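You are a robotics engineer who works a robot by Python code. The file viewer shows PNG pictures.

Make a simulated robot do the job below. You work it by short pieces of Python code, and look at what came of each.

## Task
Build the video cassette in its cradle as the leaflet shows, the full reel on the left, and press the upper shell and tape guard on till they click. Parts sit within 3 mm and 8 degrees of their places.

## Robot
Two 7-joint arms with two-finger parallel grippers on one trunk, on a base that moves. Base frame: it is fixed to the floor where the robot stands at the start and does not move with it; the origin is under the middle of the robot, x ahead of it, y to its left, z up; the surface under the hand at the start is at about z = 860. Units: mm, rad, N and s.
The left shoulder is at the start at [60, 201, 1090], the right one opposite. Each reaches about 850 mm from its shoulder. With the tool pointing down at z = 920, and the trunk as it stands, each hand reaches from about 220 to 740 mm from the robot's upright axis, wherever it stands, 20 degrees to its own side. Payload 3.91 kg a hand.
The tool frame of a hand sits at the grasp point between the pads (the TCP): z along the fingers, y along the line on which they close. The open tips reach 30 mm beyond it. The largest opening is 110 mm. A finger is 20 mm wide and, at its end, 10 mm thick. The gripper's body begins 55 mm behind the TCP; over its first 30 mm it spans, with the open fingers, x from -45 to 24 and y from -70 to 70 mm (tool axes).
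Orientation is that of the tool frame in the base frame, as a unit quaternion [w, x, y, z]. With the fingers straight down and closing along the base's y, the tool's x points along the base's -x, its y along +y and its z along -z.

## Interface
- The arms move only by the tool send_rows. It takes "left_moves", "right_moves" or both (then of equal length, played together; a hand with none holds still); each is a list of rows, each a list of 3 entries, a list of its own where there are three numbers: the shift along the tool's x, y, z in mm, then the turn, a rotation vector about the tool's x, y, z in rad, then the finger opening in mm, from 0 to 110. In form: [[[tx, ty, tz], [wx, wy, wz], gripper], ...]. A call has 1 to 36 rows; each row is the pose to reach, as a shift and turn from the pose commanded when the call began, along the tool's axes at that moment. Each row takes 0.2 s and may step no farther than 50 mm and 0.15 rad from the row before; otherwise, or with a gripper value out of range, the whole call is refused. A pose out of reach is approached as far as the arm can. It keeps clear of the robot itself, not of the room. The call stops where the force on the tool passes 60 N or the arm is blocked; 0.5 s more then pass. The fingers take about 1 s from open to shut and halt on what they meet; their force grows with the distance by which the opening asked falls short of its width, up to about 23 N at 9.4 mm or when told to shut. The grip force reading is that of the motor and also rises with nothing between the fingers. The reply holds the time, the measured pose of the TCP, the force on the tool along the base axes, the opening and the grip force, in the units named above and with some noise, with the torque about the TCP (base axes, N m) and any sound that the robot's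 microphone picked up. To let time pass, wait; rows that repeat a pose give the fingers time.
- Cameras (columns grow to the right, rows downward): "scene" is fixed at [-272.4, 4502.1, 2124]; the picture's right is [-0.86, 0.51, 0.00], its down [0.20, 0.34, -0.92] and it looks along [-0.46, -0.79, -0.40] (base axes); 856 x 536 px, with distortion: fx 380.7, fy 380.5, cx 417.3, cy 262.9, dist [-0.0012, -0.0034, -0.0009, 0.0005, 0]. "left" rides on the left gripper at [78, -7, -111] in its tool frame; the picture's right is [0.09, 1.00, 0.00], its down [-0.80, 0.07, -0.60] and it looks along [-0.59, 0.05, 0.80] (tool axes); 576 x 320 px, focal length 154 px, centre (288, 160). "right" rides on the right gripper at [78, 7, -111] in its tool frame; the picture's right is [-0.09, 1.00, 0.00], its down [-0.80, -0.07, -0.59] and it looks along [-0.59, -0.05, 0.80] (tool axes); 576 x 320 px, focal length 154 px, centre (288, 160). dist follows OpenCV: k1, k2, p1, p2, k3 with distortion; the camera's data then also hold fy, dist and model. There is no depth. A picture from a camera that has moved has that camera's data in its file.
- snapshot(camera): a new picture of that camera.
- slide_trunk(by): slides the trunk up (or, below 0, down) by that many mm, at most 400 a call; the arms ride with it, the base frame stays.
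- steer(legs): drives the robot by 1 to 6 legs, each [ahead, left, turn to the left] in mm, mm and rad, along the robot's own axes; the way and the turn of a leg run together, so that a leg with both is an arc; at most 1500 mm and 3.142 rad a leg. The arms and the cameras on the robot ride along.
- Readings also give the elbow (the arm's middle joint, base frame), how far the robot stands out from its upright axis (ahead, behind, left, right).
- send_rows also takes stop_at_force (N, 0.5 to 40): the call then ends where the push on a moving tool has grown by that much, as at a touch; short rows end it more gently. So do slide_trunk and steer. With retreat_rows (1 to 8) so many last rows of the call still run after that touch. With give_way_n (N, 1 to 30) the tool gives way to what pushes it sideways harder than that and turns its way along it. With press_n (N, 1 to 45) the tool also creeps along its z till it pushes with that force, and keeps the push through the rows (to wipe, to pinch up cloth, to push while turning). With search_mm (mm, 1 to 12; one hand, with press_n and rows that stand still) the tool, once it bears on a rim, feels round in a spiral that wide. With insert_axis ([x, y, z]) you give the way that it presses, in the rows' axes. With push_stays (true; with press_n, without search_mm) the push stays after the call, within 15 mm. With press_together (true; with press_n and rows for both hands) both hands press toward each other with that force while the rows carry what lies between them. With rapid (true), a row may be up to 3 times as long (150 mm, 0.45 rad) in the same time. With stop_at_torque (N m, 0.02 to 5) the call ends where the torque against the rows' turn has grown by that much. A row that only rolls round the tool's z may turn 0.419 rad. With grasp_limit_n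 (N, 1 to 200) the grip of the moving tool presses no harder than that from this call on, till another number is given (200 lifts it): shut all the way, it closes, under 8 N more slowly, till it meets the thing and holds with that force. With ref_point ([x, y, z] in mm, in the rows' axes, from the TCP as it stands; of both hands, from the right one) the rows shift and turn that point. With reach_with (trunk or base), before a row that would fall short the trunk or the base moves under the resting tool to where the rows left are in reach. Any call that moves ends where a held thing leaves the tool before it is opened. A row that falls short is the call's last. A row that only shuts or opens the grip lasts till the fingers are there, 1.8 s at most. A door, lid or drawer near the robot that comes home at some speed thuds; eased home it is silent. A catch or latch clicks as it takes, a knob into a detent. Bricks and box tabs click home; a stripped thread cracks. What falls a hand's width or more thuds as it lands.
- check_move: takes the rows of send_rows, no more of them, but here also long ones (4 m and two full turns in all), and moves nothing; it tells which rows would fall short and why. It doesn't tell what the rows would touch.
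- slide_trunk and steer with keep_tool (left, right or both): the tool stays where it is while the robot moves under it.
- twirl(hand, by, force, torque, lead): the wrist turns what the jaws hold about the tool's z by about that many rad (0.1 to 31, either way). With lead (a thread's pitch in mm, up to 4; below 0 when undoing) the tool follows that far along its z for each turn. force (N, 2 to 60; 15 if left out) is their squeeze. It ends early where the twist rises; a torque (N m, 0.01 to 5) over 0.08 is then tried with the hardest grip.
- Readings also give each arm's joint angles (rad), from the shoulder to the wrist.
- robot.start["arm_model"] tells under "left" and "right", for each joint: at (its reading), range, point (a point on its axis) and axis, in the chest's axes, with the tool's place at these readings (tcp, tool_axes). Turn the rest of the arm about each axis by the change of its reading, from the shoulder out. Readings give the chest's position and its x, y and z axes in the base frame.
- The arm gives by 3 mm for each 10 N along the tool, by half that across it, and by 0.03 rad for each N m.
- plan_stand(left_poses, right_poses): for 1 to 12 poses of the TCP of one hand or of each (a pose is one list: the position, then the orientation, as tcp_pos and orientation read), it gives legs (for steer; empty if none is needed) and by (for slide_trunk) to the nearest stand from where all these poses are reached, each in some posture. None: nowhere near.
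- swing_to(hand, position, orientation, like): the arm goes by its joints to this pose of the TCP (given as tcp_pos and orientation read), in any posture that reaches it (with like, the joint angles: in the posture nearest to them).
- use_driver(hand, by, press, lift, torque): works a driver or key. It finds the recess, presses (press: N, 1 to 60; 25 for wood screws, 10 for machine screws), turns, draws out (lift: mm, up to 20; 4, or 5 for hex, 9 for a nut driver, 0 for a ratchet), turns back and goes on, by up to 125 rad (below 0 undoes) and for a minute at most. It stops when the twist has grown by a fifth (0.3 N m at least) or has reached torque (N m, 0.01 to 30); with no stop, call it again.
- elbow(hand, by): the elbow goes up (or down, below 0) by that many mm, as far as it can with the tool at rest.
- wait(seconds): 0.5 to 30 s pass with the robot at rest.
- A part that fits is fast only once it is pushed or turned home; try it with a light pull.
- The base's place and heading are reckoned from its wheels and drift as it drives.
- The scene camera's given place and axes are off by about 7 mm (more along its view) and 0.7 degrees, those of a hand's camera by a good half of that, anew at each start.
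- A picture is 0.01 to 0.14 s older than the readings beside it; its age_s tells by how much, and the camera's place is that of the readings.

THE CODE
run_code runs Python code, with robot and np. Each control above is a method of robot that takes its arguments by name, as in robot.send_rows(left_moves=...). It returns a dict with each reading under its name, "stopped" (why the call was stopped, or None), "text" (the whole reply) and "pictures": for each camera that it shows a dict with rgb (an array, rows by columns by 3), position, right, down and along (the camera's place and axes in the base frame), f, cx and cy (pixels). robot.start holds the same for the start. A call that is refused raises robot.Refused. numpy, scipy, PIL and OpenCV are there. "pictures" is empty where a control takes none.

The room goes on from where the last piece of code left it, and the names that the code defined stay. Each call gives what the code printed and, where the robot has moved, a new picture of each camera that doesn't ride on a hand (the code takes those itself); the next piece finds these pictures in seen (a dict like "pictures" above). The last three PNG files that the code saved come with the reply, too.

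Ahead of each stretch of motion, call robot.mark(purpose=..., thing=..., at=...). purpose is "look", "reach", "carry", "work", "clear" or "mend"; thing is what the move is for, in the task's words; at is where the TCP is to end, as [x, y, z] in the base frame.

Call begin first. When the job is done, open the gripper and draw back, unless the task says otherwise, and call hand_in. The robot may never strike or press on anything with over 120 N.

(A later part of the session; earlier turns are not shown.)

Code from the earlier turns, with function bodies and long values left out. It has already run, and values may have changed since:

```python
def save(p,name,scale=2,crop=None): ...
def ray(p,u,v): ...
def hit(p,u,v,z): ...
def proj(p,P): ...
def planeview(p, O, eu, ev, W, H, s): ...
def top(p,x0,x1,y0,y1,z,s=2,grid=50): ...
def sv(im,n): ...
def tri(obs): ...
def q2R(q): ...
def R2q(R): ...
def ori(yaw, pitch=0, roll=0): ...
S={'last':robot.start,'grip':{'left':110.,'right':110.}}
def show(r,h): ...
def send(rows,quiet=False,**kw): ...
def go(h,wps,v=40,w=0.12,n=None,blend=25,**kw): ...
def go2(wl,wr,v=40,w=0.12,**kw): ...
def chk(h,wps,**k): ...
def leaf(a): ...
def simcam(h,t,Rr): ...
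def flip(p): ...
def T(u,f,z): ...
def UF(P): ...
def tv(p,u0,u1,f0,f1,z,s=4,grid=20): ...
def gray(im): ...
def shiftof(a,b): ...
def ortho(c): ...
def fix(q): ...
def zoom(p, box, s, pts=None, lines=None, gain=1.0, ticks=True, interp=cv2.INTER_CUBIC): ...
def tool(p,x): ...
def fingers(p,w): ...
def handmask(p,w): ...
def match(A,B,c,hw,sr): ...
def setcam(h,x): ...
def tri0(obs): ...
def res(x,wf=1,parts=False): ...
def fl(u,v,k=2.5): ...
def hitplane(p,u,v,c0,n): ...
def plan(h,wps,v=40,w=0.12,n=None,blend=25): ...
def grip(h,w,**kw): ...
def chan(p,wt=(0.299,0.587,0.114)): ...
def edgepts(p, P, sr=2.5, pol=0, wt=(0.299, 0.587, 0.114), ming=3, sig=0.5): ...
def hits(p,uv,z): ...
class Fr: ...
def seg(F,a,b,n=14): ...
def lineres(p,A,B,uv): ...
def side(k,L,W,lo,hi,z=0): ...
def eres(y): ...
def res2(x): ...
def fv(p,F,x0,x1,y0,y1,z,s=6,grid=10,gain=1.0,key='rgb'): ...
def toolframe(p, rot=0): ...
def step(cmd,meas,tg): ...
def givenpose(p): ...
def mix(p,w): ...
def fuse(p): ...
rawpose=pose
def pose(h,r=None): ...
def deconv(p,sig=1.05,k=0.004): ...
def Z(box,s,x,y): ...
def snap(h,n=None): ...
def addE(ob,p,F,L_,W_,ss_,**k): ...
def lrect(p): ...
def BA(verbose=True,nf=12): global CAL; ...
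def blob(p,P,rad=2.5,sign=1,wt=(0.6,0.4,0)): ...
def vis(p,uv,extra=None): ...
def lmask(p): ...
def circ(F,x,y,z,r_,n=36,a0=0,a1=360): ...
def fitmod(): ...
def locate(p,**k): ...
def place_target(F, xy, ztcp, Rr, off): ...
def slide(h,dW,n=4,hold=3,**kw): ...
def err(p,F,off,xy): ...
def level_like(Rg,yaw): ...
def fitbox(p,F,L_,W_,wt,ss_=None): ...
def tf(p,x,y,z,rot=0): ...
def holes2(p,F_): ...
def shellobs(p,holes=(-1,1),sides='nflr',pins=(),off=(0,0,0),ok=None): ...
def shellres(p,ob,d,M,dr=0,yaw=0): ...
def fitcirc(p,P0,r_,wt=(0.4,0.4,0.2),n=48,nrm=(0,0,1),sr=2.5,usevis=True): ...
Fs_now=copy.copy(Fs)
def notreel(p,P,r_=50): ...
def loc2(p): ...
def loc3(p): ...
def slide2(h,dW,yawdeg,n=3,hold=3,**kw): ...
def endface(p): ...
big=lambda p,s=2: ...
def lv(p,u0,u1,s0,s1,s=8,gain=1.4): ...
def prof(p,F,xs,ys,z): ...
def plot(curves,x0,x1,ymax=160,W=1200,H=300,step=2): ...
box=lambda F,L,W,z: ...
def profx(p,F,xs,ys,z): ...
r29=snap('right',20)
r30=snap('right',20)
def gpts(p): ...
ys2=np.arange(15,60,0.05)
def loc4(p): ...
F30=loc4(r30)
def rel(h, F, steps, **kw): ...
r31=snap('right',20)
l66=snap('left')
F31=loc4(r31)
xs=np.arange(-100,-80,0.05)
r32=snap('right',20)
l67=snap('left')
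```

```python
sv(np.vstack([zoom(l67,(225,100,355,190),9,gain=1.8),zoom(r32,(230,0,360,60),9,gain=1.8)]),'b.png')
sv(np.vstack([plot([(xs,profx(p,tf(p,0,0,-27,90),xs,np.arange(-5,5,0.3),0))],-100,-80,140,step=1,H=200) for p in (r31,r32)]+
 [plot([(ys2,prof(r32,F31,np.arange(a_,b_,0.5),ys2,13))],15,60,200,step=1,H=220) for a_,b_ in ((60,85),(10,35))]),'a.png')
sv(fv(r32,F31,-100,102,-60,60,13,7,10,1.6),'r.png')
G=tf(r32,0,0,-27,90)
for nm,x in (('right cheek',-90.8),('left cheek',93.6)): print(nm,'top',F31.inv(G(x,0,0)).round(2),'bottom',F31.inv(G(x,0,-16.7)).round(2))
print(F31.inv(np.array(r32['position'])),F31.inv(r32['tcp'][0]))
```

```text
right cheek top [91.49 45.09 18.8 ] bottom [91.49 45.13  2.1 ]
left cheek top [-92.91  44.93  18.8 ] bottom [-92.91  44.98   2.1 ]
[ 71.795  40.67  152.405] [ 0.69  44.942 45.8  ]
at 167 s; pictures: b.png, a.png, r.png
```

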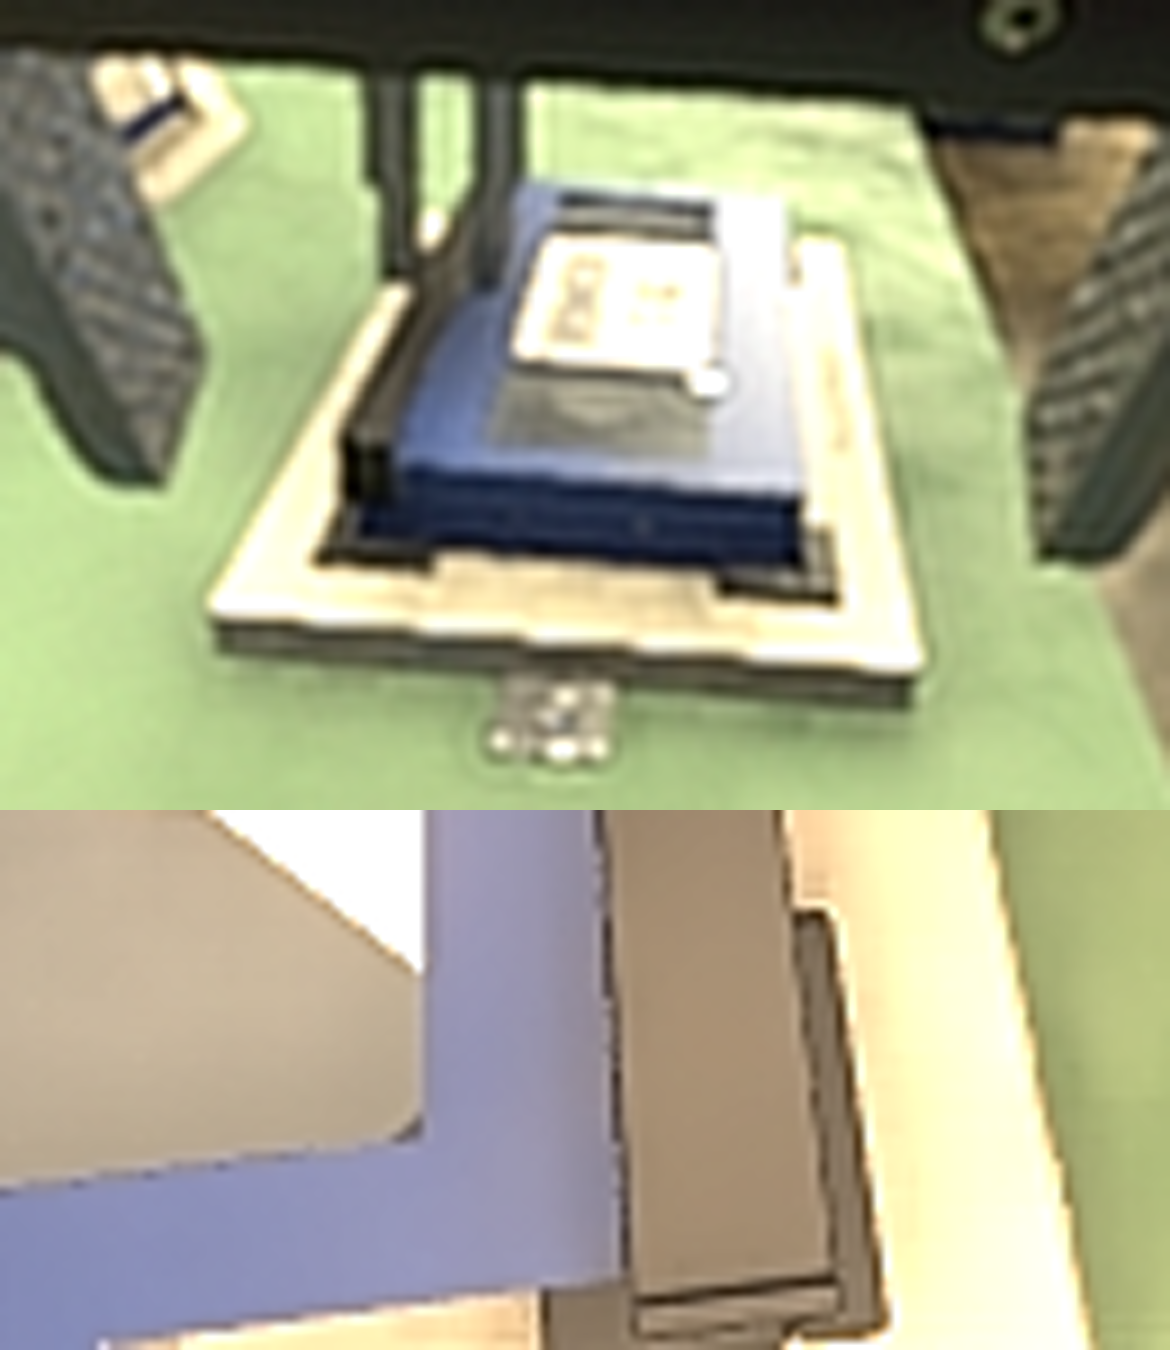

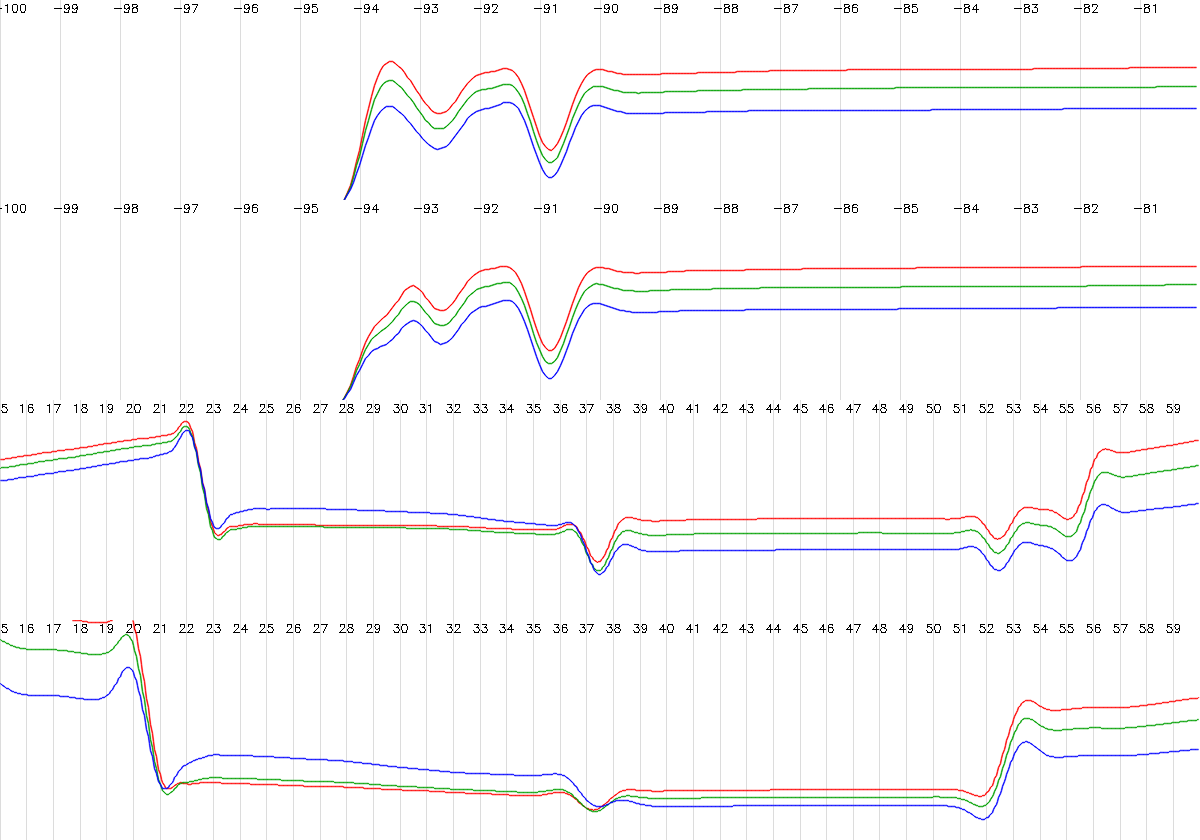

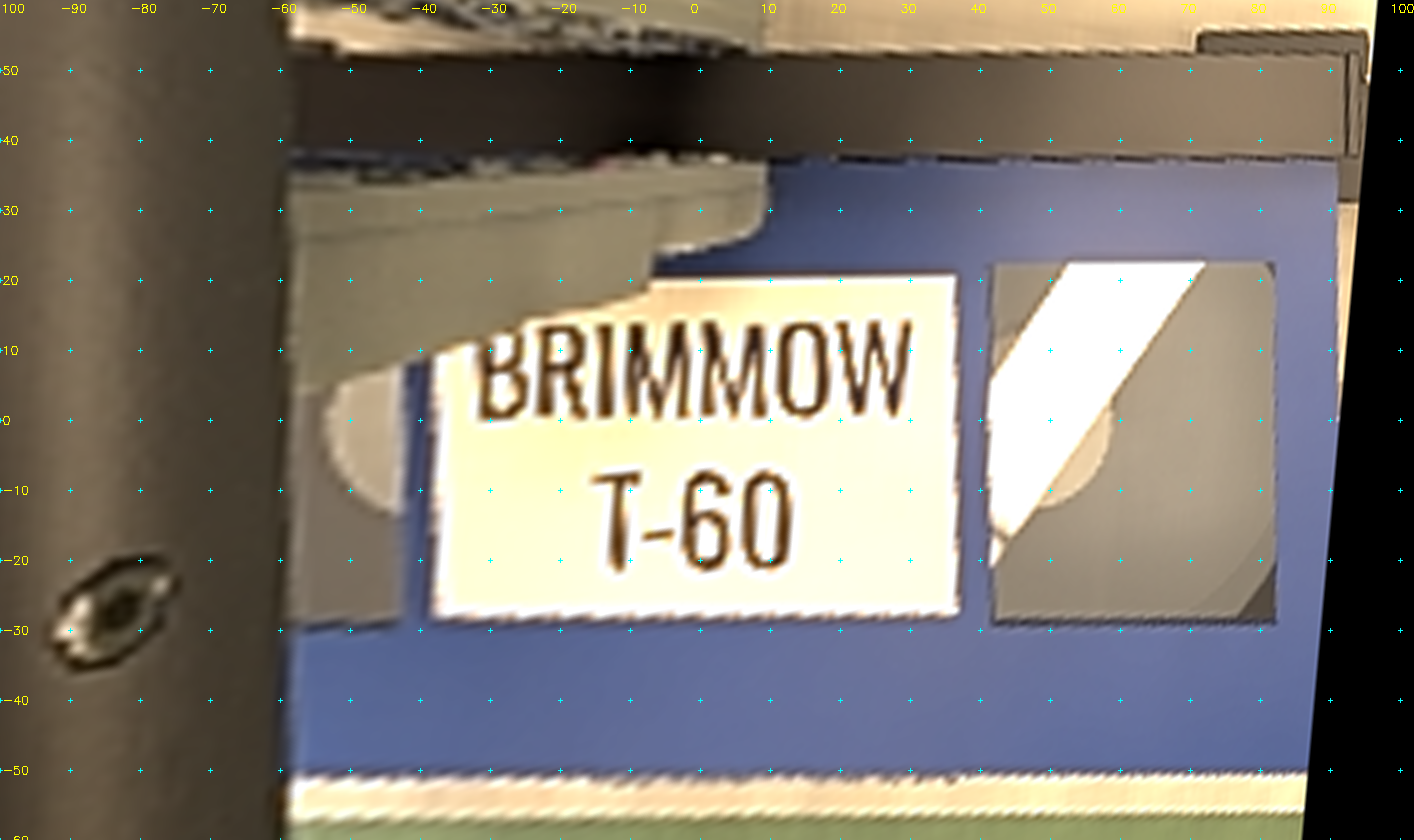

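```python
slide('right',np.zeros(3),1,3,press_n=3)
r33=snap('right',20); l68=snap('left')
print(F31.inv(r33['tcp'][0]),F31.inv(rawpose('right')[0]))
sv(np.vstack([zoom(l68,(225,100,355,190),9,gain=1.8),zoom(r33,(230,0,360,60),9,gain=1.8)]),'b.png')
sv(np.vstack([plot([(xs,profx(p,tf(p,0,0,-27,90),xs,np.arange(-5,5,0.3),0))],-100,-80,140,step=1,H=200) for p in (r33,)]+
 [plot([(ys2,prof(r33,F31,np.arange(a_,b_,0.5),ys2,13))],15,60,200,step=1,H=220) for a_,b_ in ((60,85),(10,35))]),'a.png')
print(S['last']['text'])
```

```text
right t 167.5 pos [ 427.6 -176.7  929.1] ypr [65.76 -0.06 -0.1 ] F [-0.9, -1.4, 3.4] T [0.0, -0.03, 0.02] w 14.2 gf 8.3 stopped None
  >> ["right joints allow a turn about the tool's z of: [5.061, -2.793]"]
[ 0.913 43.994 45.357] [ 1.165 44.589 43.948]
t: 167.5
left_tcp_pos: [465.8, 51.4, 999.7]
left_orientation: [0.144, 0.809, 0.527, -0.216]
left_contact_force: [0.7, -0.8, -0.4]
left_mean force: [-0.18, 0.14, -0.46]
left_wrist_torque: [0.01, -0.02, -0.03]
left_gripper_width: 97.7
left_gripper_force: 0.1
left_joint angles: [0.213, 0.759, 0.59, 1.59, -0.239, 1.058, -1.546]
left_elbow: [288.4, 331.5, 1305.3]
right_tcp_pos: [427.6, -176.7, 929.1]
right_orientation: [0.0, -0.543, 0.84, -0.001]
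right_contact_force: [-0.9, -1.4, 3.4]
right_mean force: [-0.1, -0.25, 1.24]
right_wrist_torque: [0.0, -0.03, 0.02]
right_gripper_width: 14.2
right_gripper_force: 8.3
right_joint angles: [0.475, 0.716, 0.764, 1.936, -1.021, 1.03, -0.255]
right_elbow: [256.6, -383.2, 1296.4]
right joints allow a turn about the tool's z of: [5.061, -2.793]
trunk travel left (down, up): [-535.0, 55.0]
robot x, y, heading: [2.6, 2.2, -0.004]
stands out: [561.0, 287.0, 410.0, 463.0]
chest position: [2.0, -0.7, 1090.9]
chest axes: [[1.0, -0.0001, -0.002], [0.0001, 1.0, 0.0002], [0.002, -0.0002, 1.0]]
at 168 s; pictures: scene, b.png, a.png
```

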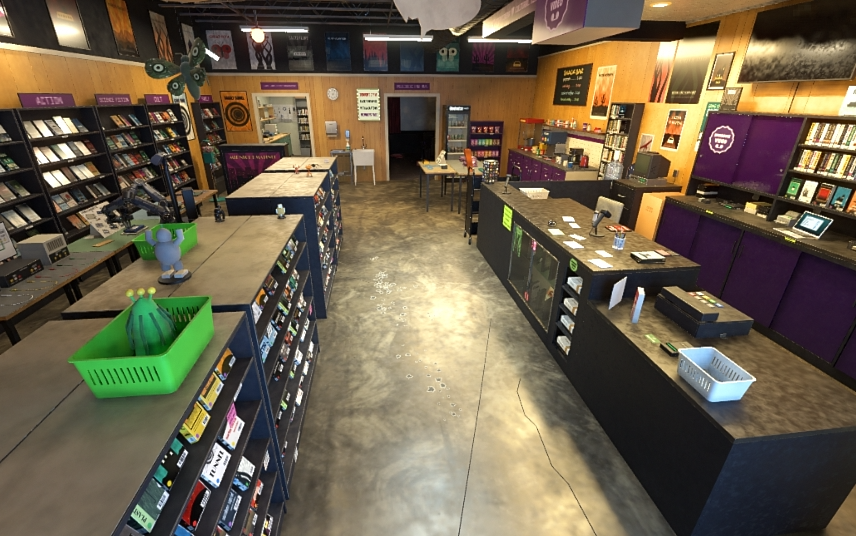

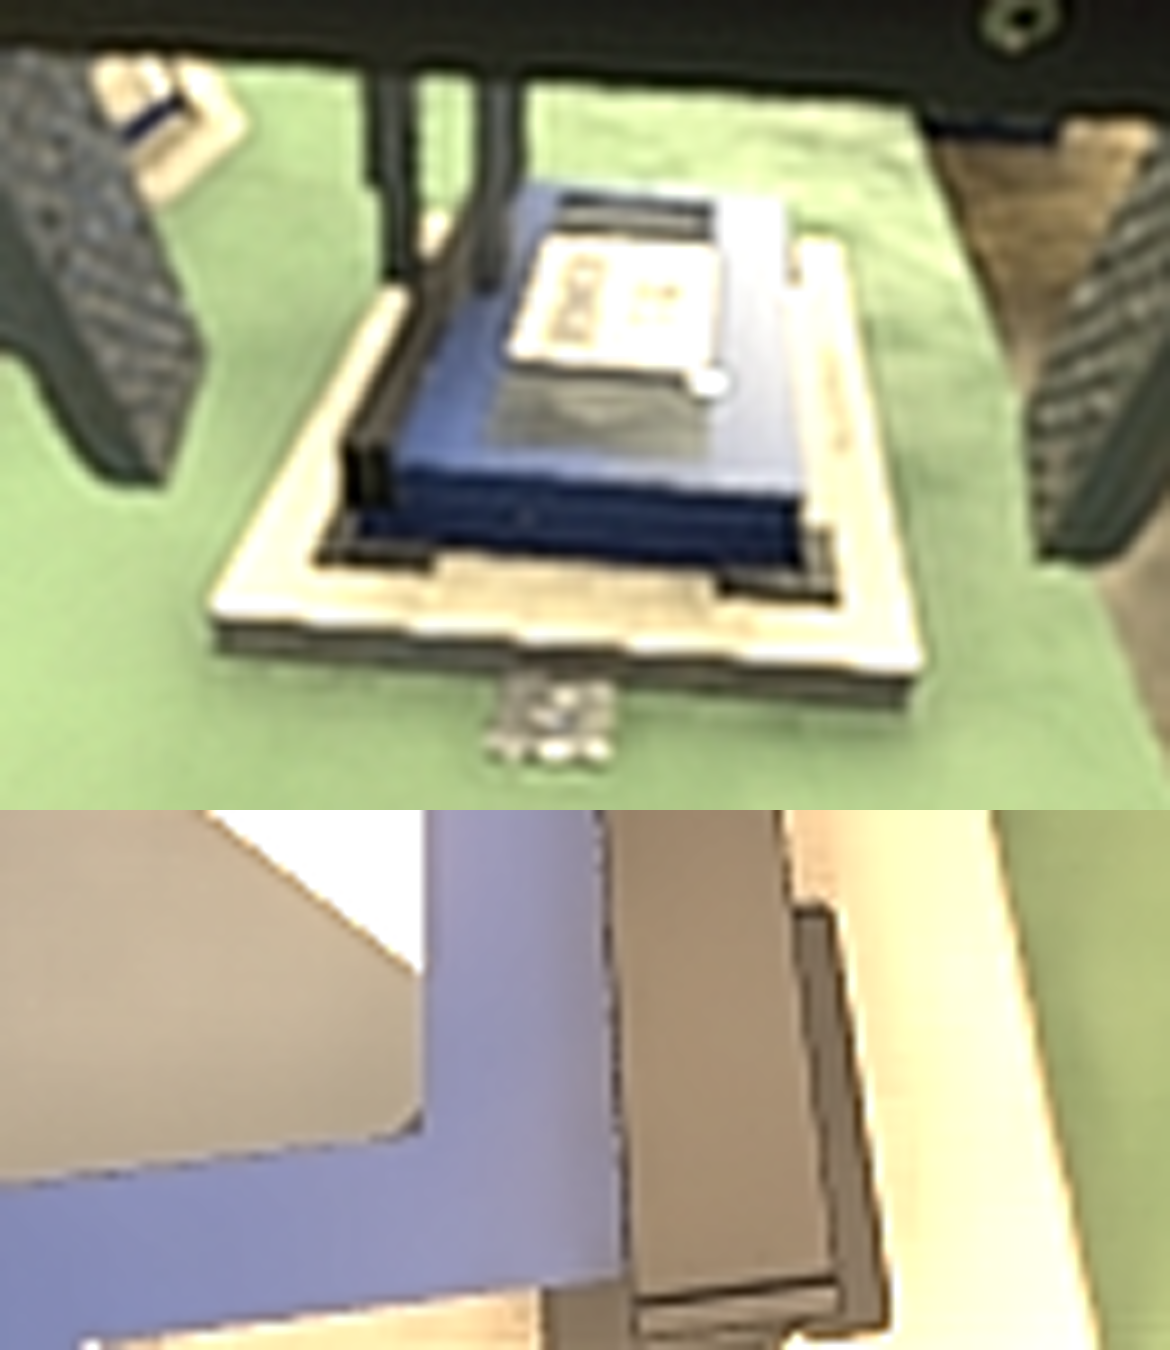

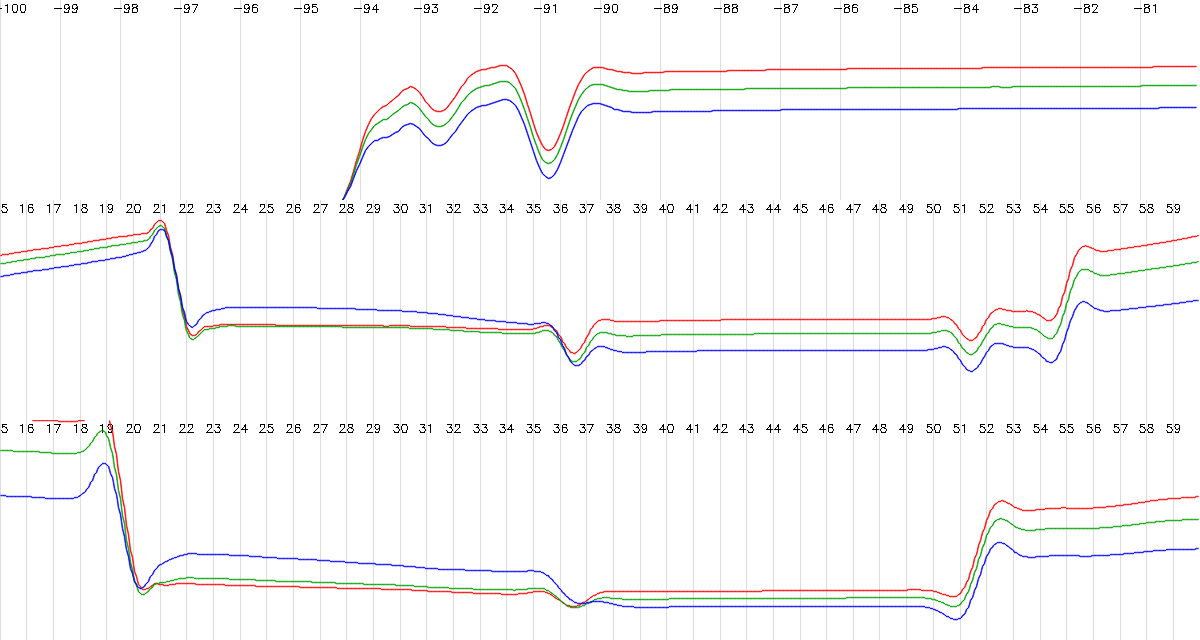

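```python
robot.mark(purpose='clear',thing='tape guard',at=F31(0,46,53).round(1).tolist())
rel('right',F31,[(0,0,1.0,0,0,21),(0,0,1.2,0,0,21),(0,0,1.5,0,0,21),(0,0,5,0,0,21),(0,1,9,0,0,21)])
r34=snap('right',20); l69=snap('left')
print(F31.inv(r34['tcp'][0]),F31.inv(rawpose('right')[0]))
sv(np.vstack([zoom(l69,(225,100,355,190),9,gain=1.8),zoom(r34,(230,0,360,60),9,gain=1.8)]),'b.png')
xs2=np.arange(80,100,0.05)
sv(np.vstack([plot([(xs2,profx(r34,F31,xs2,np.arange(a_,b_,0.3),13))],80,100,200,step=1,H=200) for a_,b_ in ((40,50),(24,29))]+
 [plot([(ys2,prof(r34,F31,np.arange(a_,b_,0.5),ys2,13))],15,60,200,step=1,H=220) for a_,b_ in ((60,85),(10,35))]),'a.png')
sv(fv(r34,F31,-100,102,-60,60,13,7,10,1.6),'r.png')
```

```text
right t 168.8 pos [ 430.3 -176.9  937.6] ypr [65.76 -0.06 -0.1 ] F [0.9, 0.1, 0.2] T [0.0, 0.02, 0.01] w 21.2 gf 0.0 stopped None
  >> ["right joints allow a turn about the tool's z of: [5.061, -2.793]"]
[ 0.014 46.354 52.961] [ 0.236 47.132 52.448]
at 169 s; pictures: scene, b.png, a.png, r.png
```

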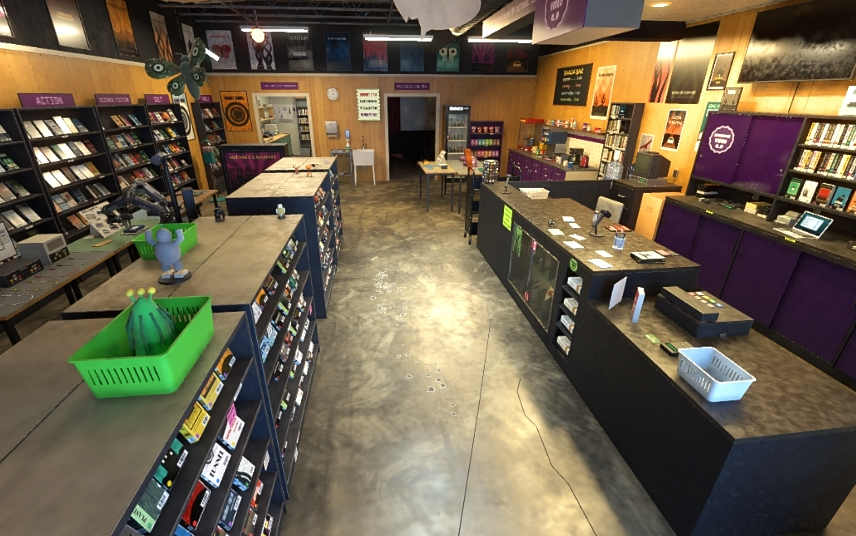

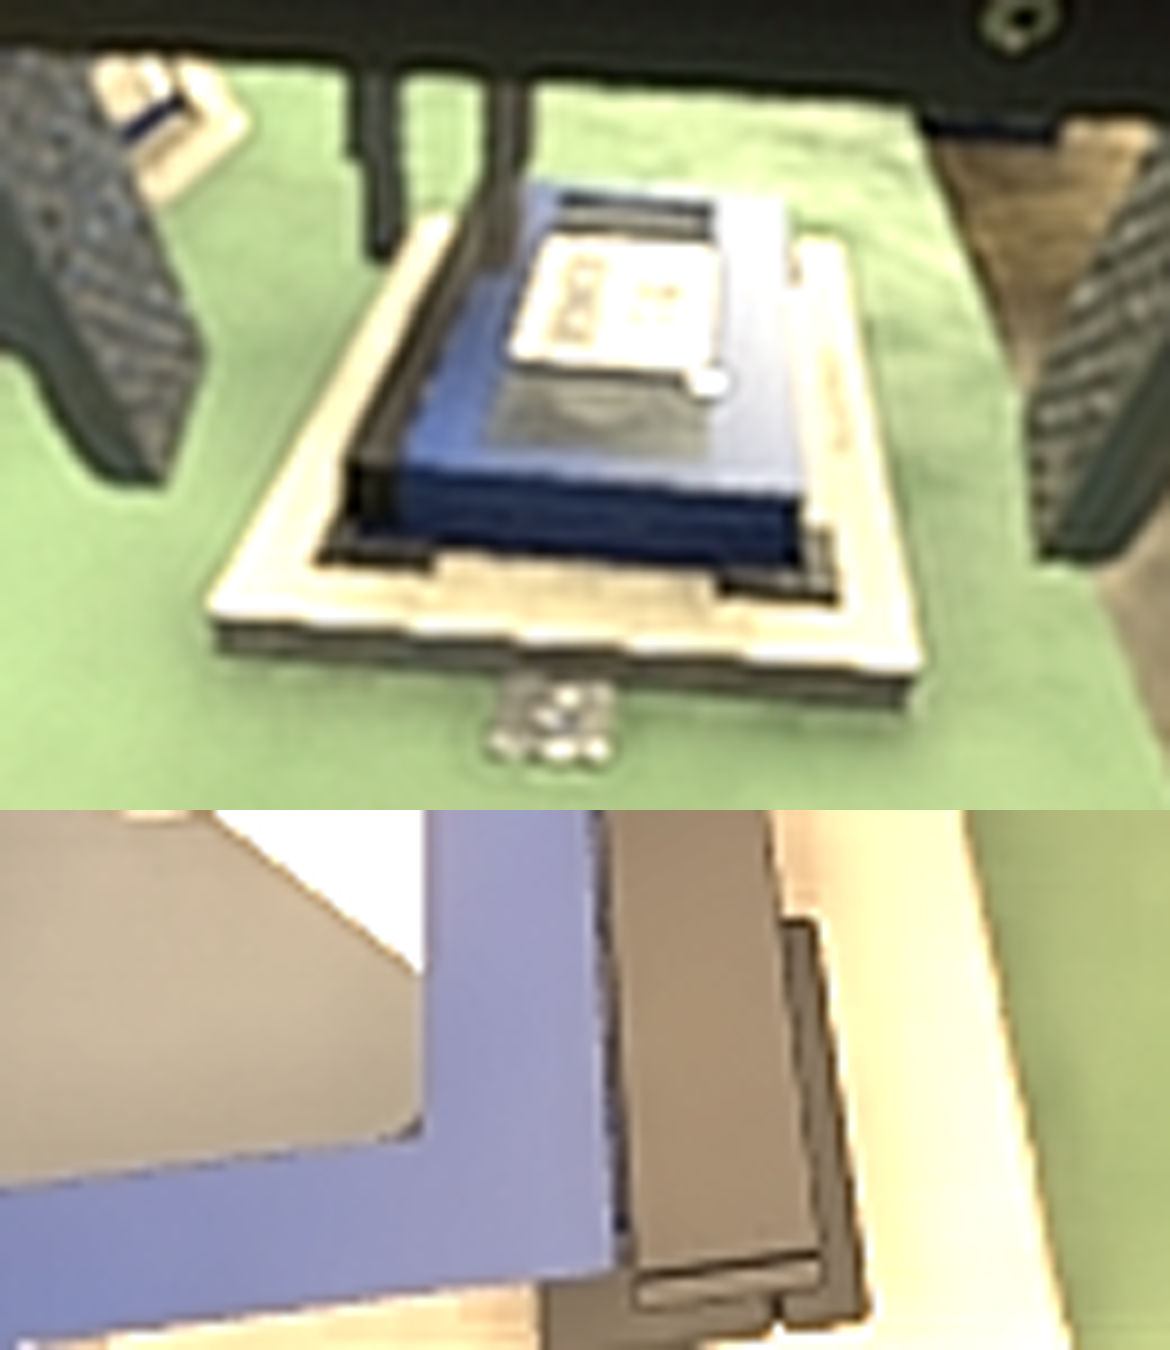

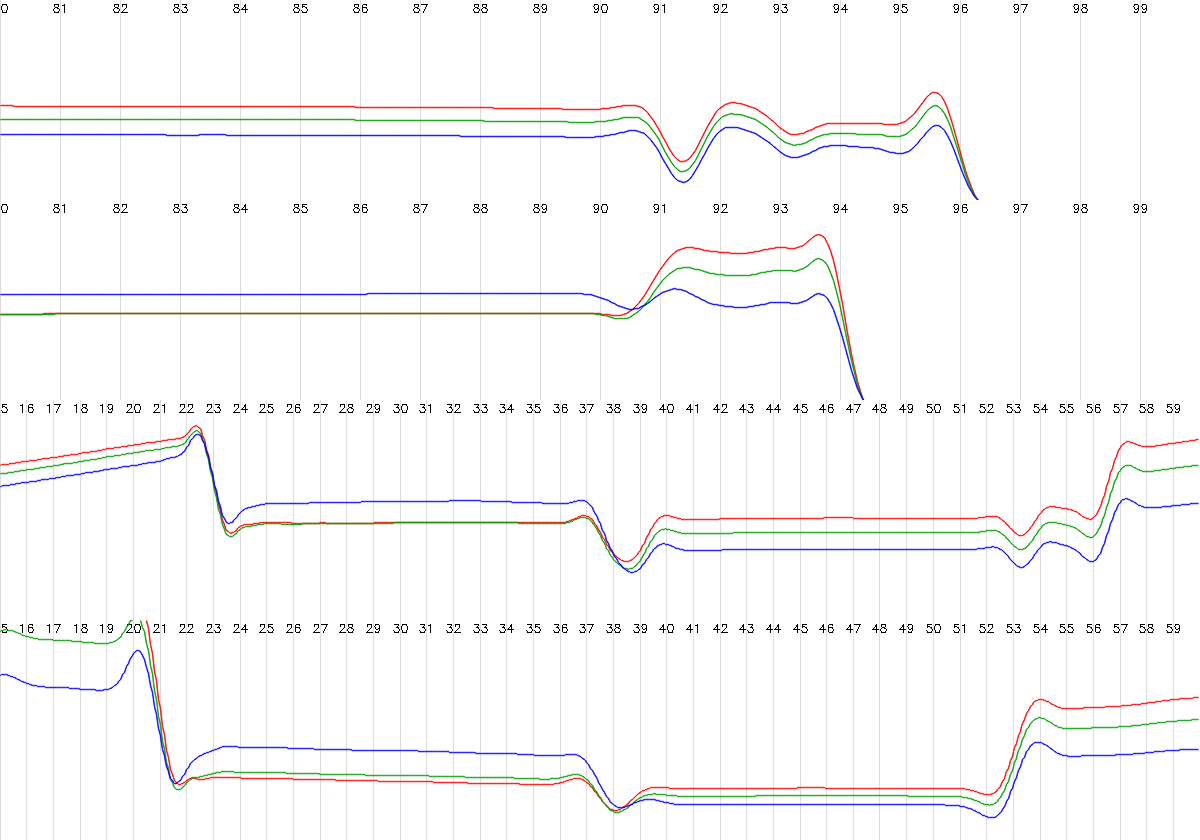

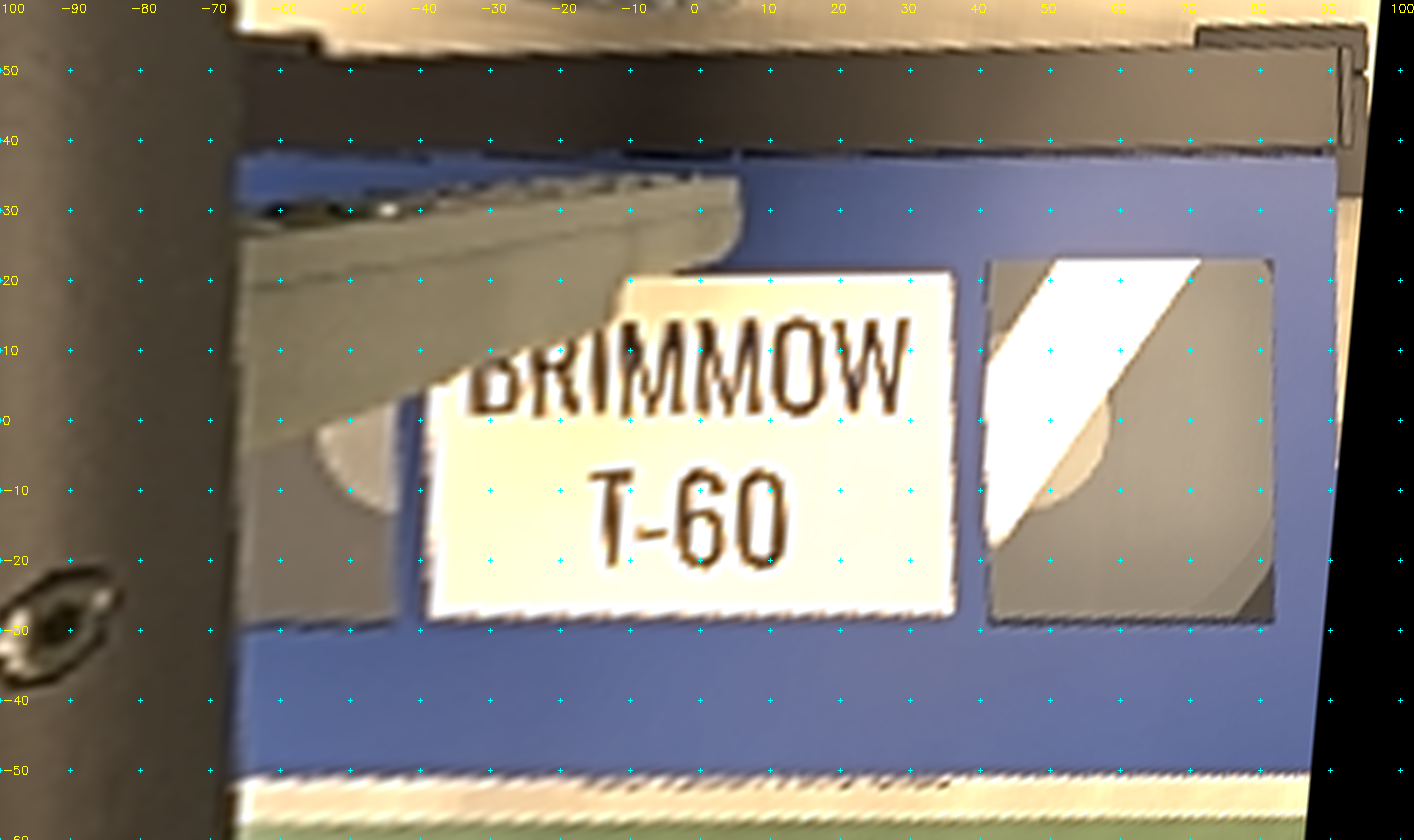

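```python
robot.mark(purpose='work',thing='tape guard',at=F31(0,48.6,44.5).round(1).tolist())
rel('right',F31,[(0,1.2,-1.0,0,0,0),(-0.5,2.3,-2.5,0,0,0),(-0.5,2.3,-4,0,0,0)])
r35=snap('right',10)
print(F31.inv(r35['tcp'][0]),F31.inv(rawpose('right')[0]))
sv(np.vstack([plot([(ys2,prof(r35,F31,np.arange(a_,b_,0.5),ys2,13))],15,60,200,step=1,H=220) for a_,b_ in ((60,85),(12,35))]),'a.png')
sv(zoom(r35,(255,95,325,165),12,gain=2.2),'b.png')
```

```text
right t 170.2 pos [ 432.  -175.1  932.9] ypr [65.66 -0.22 -0.13] F [-0.8, 0.2, -0.8] T [-0.05, 0.02, -0.01] w 0.0 gf 12.1 stopped None
  >> ["right joints allow a turn about the tool's z of: [5.061, -2.793]"]
[-1.223 47.633 48.792] [-2.104 47.941 47.748]
at 170 s; pictures: scene, a.png, b.png
```

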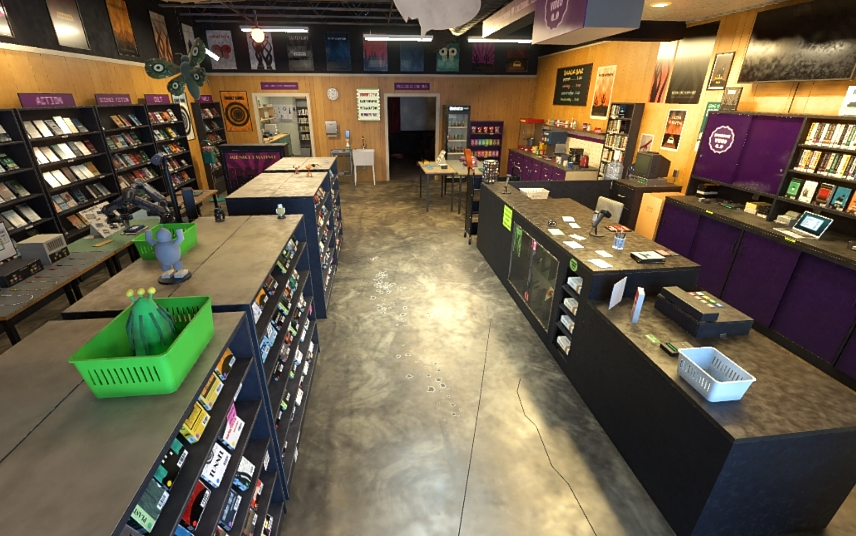

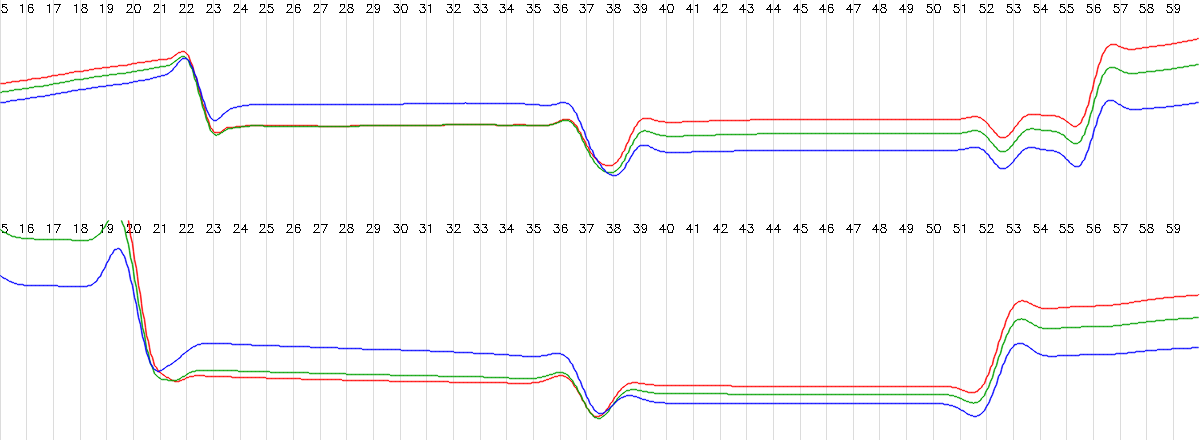

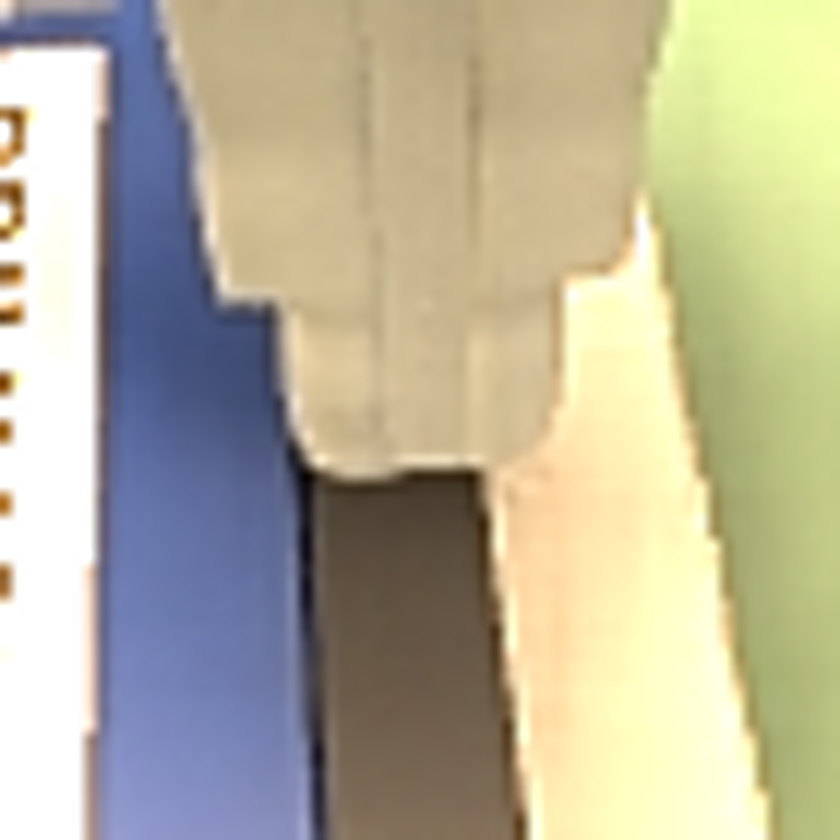

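```python
slide('right',np.zeros(3),1,5,press_n=10)
r36=snap('right',20); l70=snap('left')
print(F31.inv(r36['tcp'][0]),F31.inv(rawpose('right')[0]))
sv(np.vstack([zoom(l70,(225,100,355,190),9,gain=1.8),zoom(r36,(230,0,360,60),9,gain=1.8)]),'b.png')
sv(np.vstack([plot([(xs2,profx(r36,F31,xs2,np.arange(a_,b_,0.3),13))],80,100,200,step=1,H=200) for a_,b_ in ((40,50),(24,29))]+
 [plot([(ys2,prof(r36,F31,np.arange(a_,b_,0.5),ys2,13))],15,60,200,step=1,H=220) for a_,b_ in ((60,85),(12,35))]),'a.png')
```

```text
right t 171.6 pos [ 432.  -176.9  928.8] ypr [65.76 -0.22 -0.13] F [-0.5, -0.6, 7.0] T [0.0, 0.01, 0.0] w 0.0 gf 12.0 stopped None
  >> ["right joints allow a turn about the tool's z of: [5.061, -2.793]", 'heard: snap']
[-0.392 47.583 44.276] [-0.463 48.681 43.648]
at 172 s; pictures: scene, b.png, a.png
```

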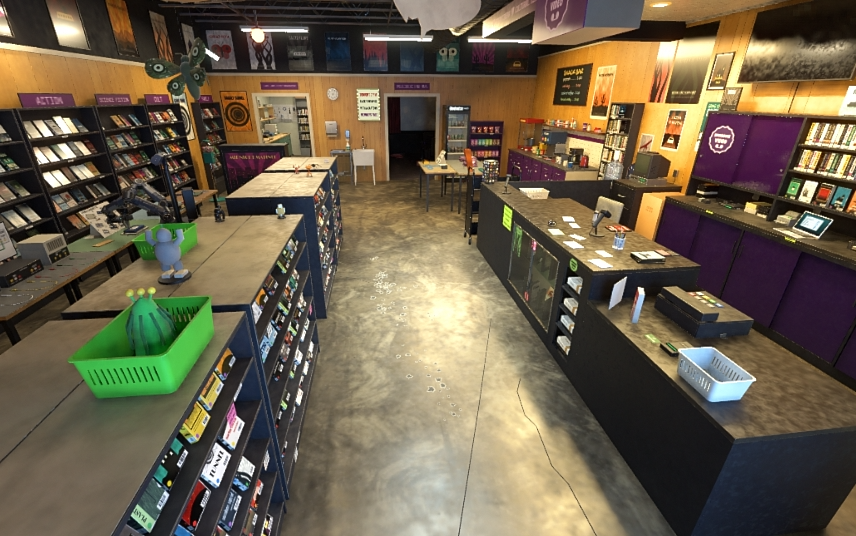

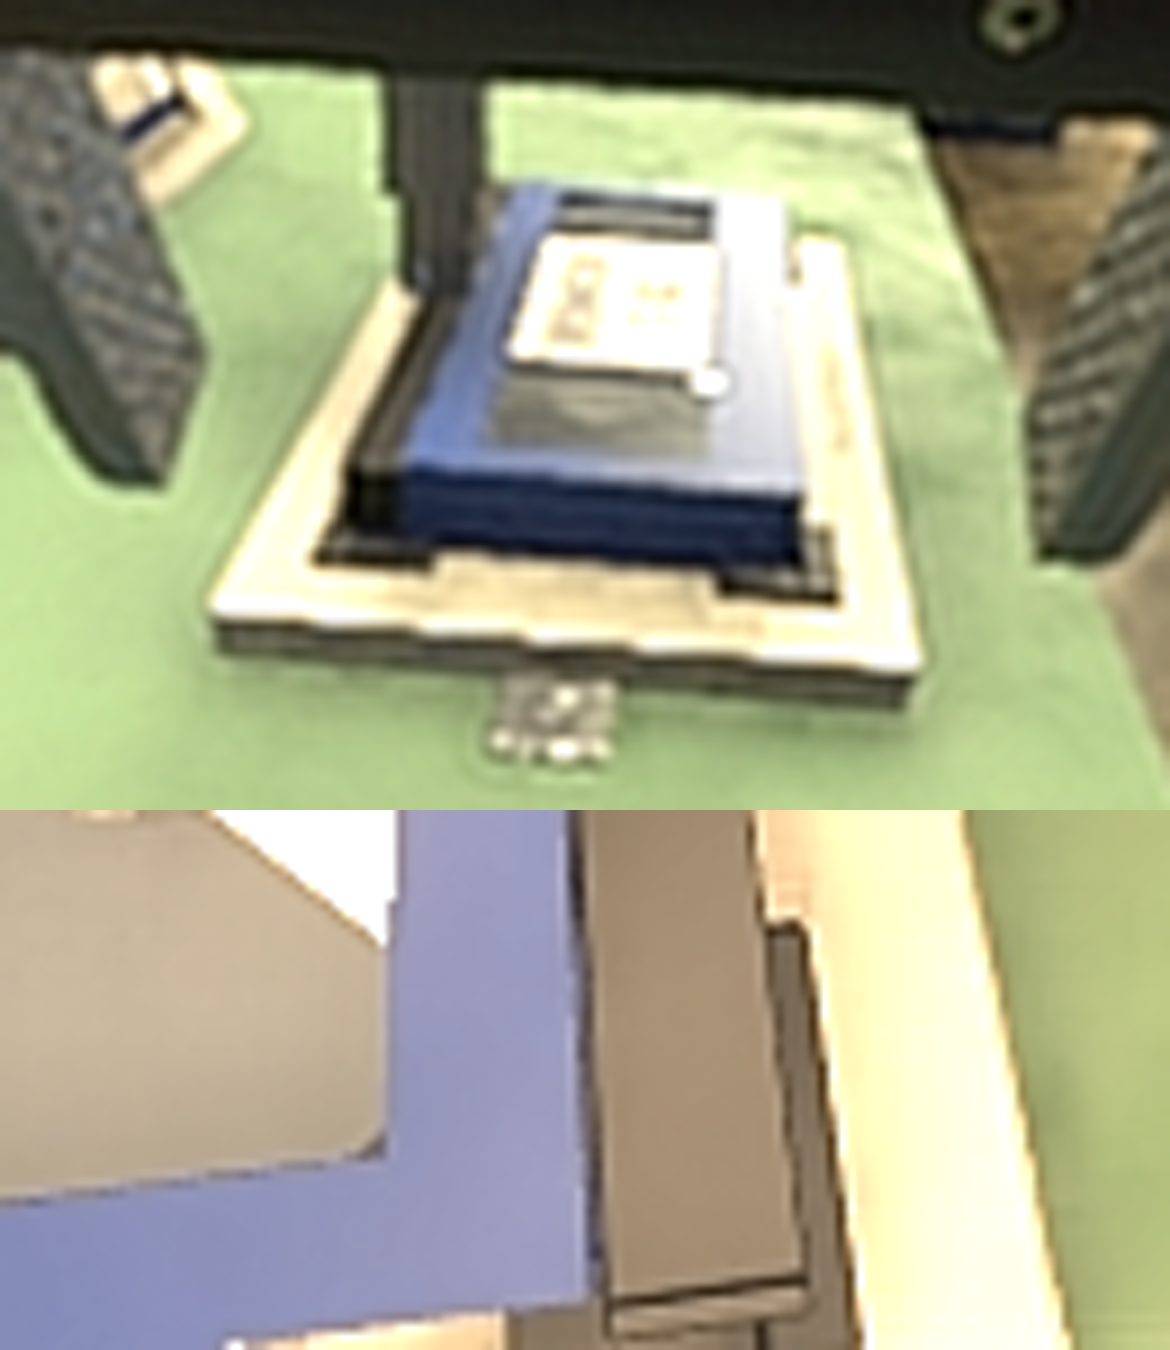

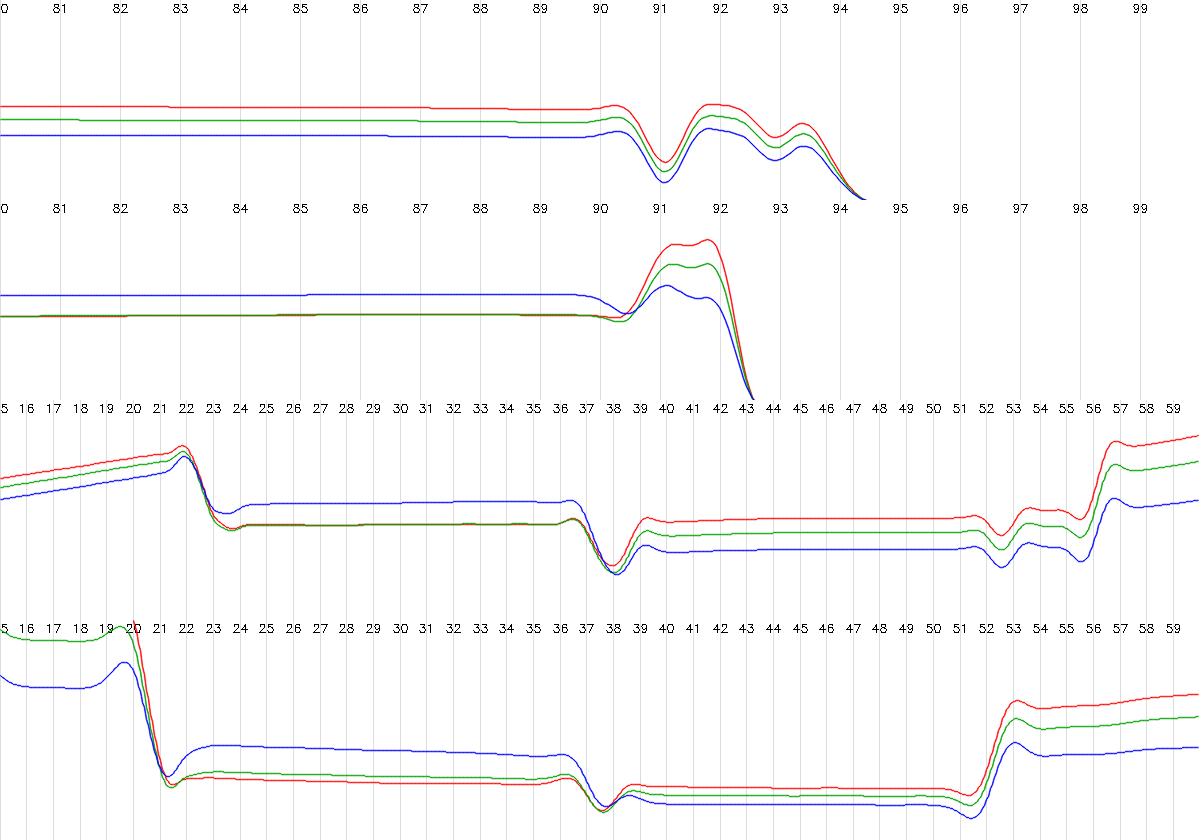

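```python
robot.mark(purpose='work',thing='tape guard',at=F31(0,49.6,44.3).round(1).tolist())
slide('right',F31.M[1]*1.6,2,1,press_n=6)
r37=snap('right',20); l71=snap('left')
print(F31.inv(r37['tcp'][0]),F31.inv(rawpose('right')[0]))
sv(np.vstack([zoom(l71,(225,100,355,190),9,gain=1.8),zoom(r37,(230,0,360,60),9,gain=1.8)]),'b.png')
sv(np.vstack([plot([(ys2,prof(p,F31,np.arange(a_,b_,0.5),ys2,13))],15,60,200,step=1,H=220) for a_,b_ in ((60,85),(12,35)) for p in (r36,r37)]),'a.png')
```

```text
right t 172.4 pos [ 432.3 -177.5  928.4] ypr [65.76 -0.19  0.12] F [-3.4, -0.1, 5.0] T [-0.01, 0.09, -0.01] w 0.0 gf 12.3 stopped None
  >> ["right joints allow a turn about the tool's z of: [5.061, -2.793]"]
[-0.028 48.373 44.015] [-0.04  49.202 43.248]
at 172 s; pictures: scene, b.png, a.png
```

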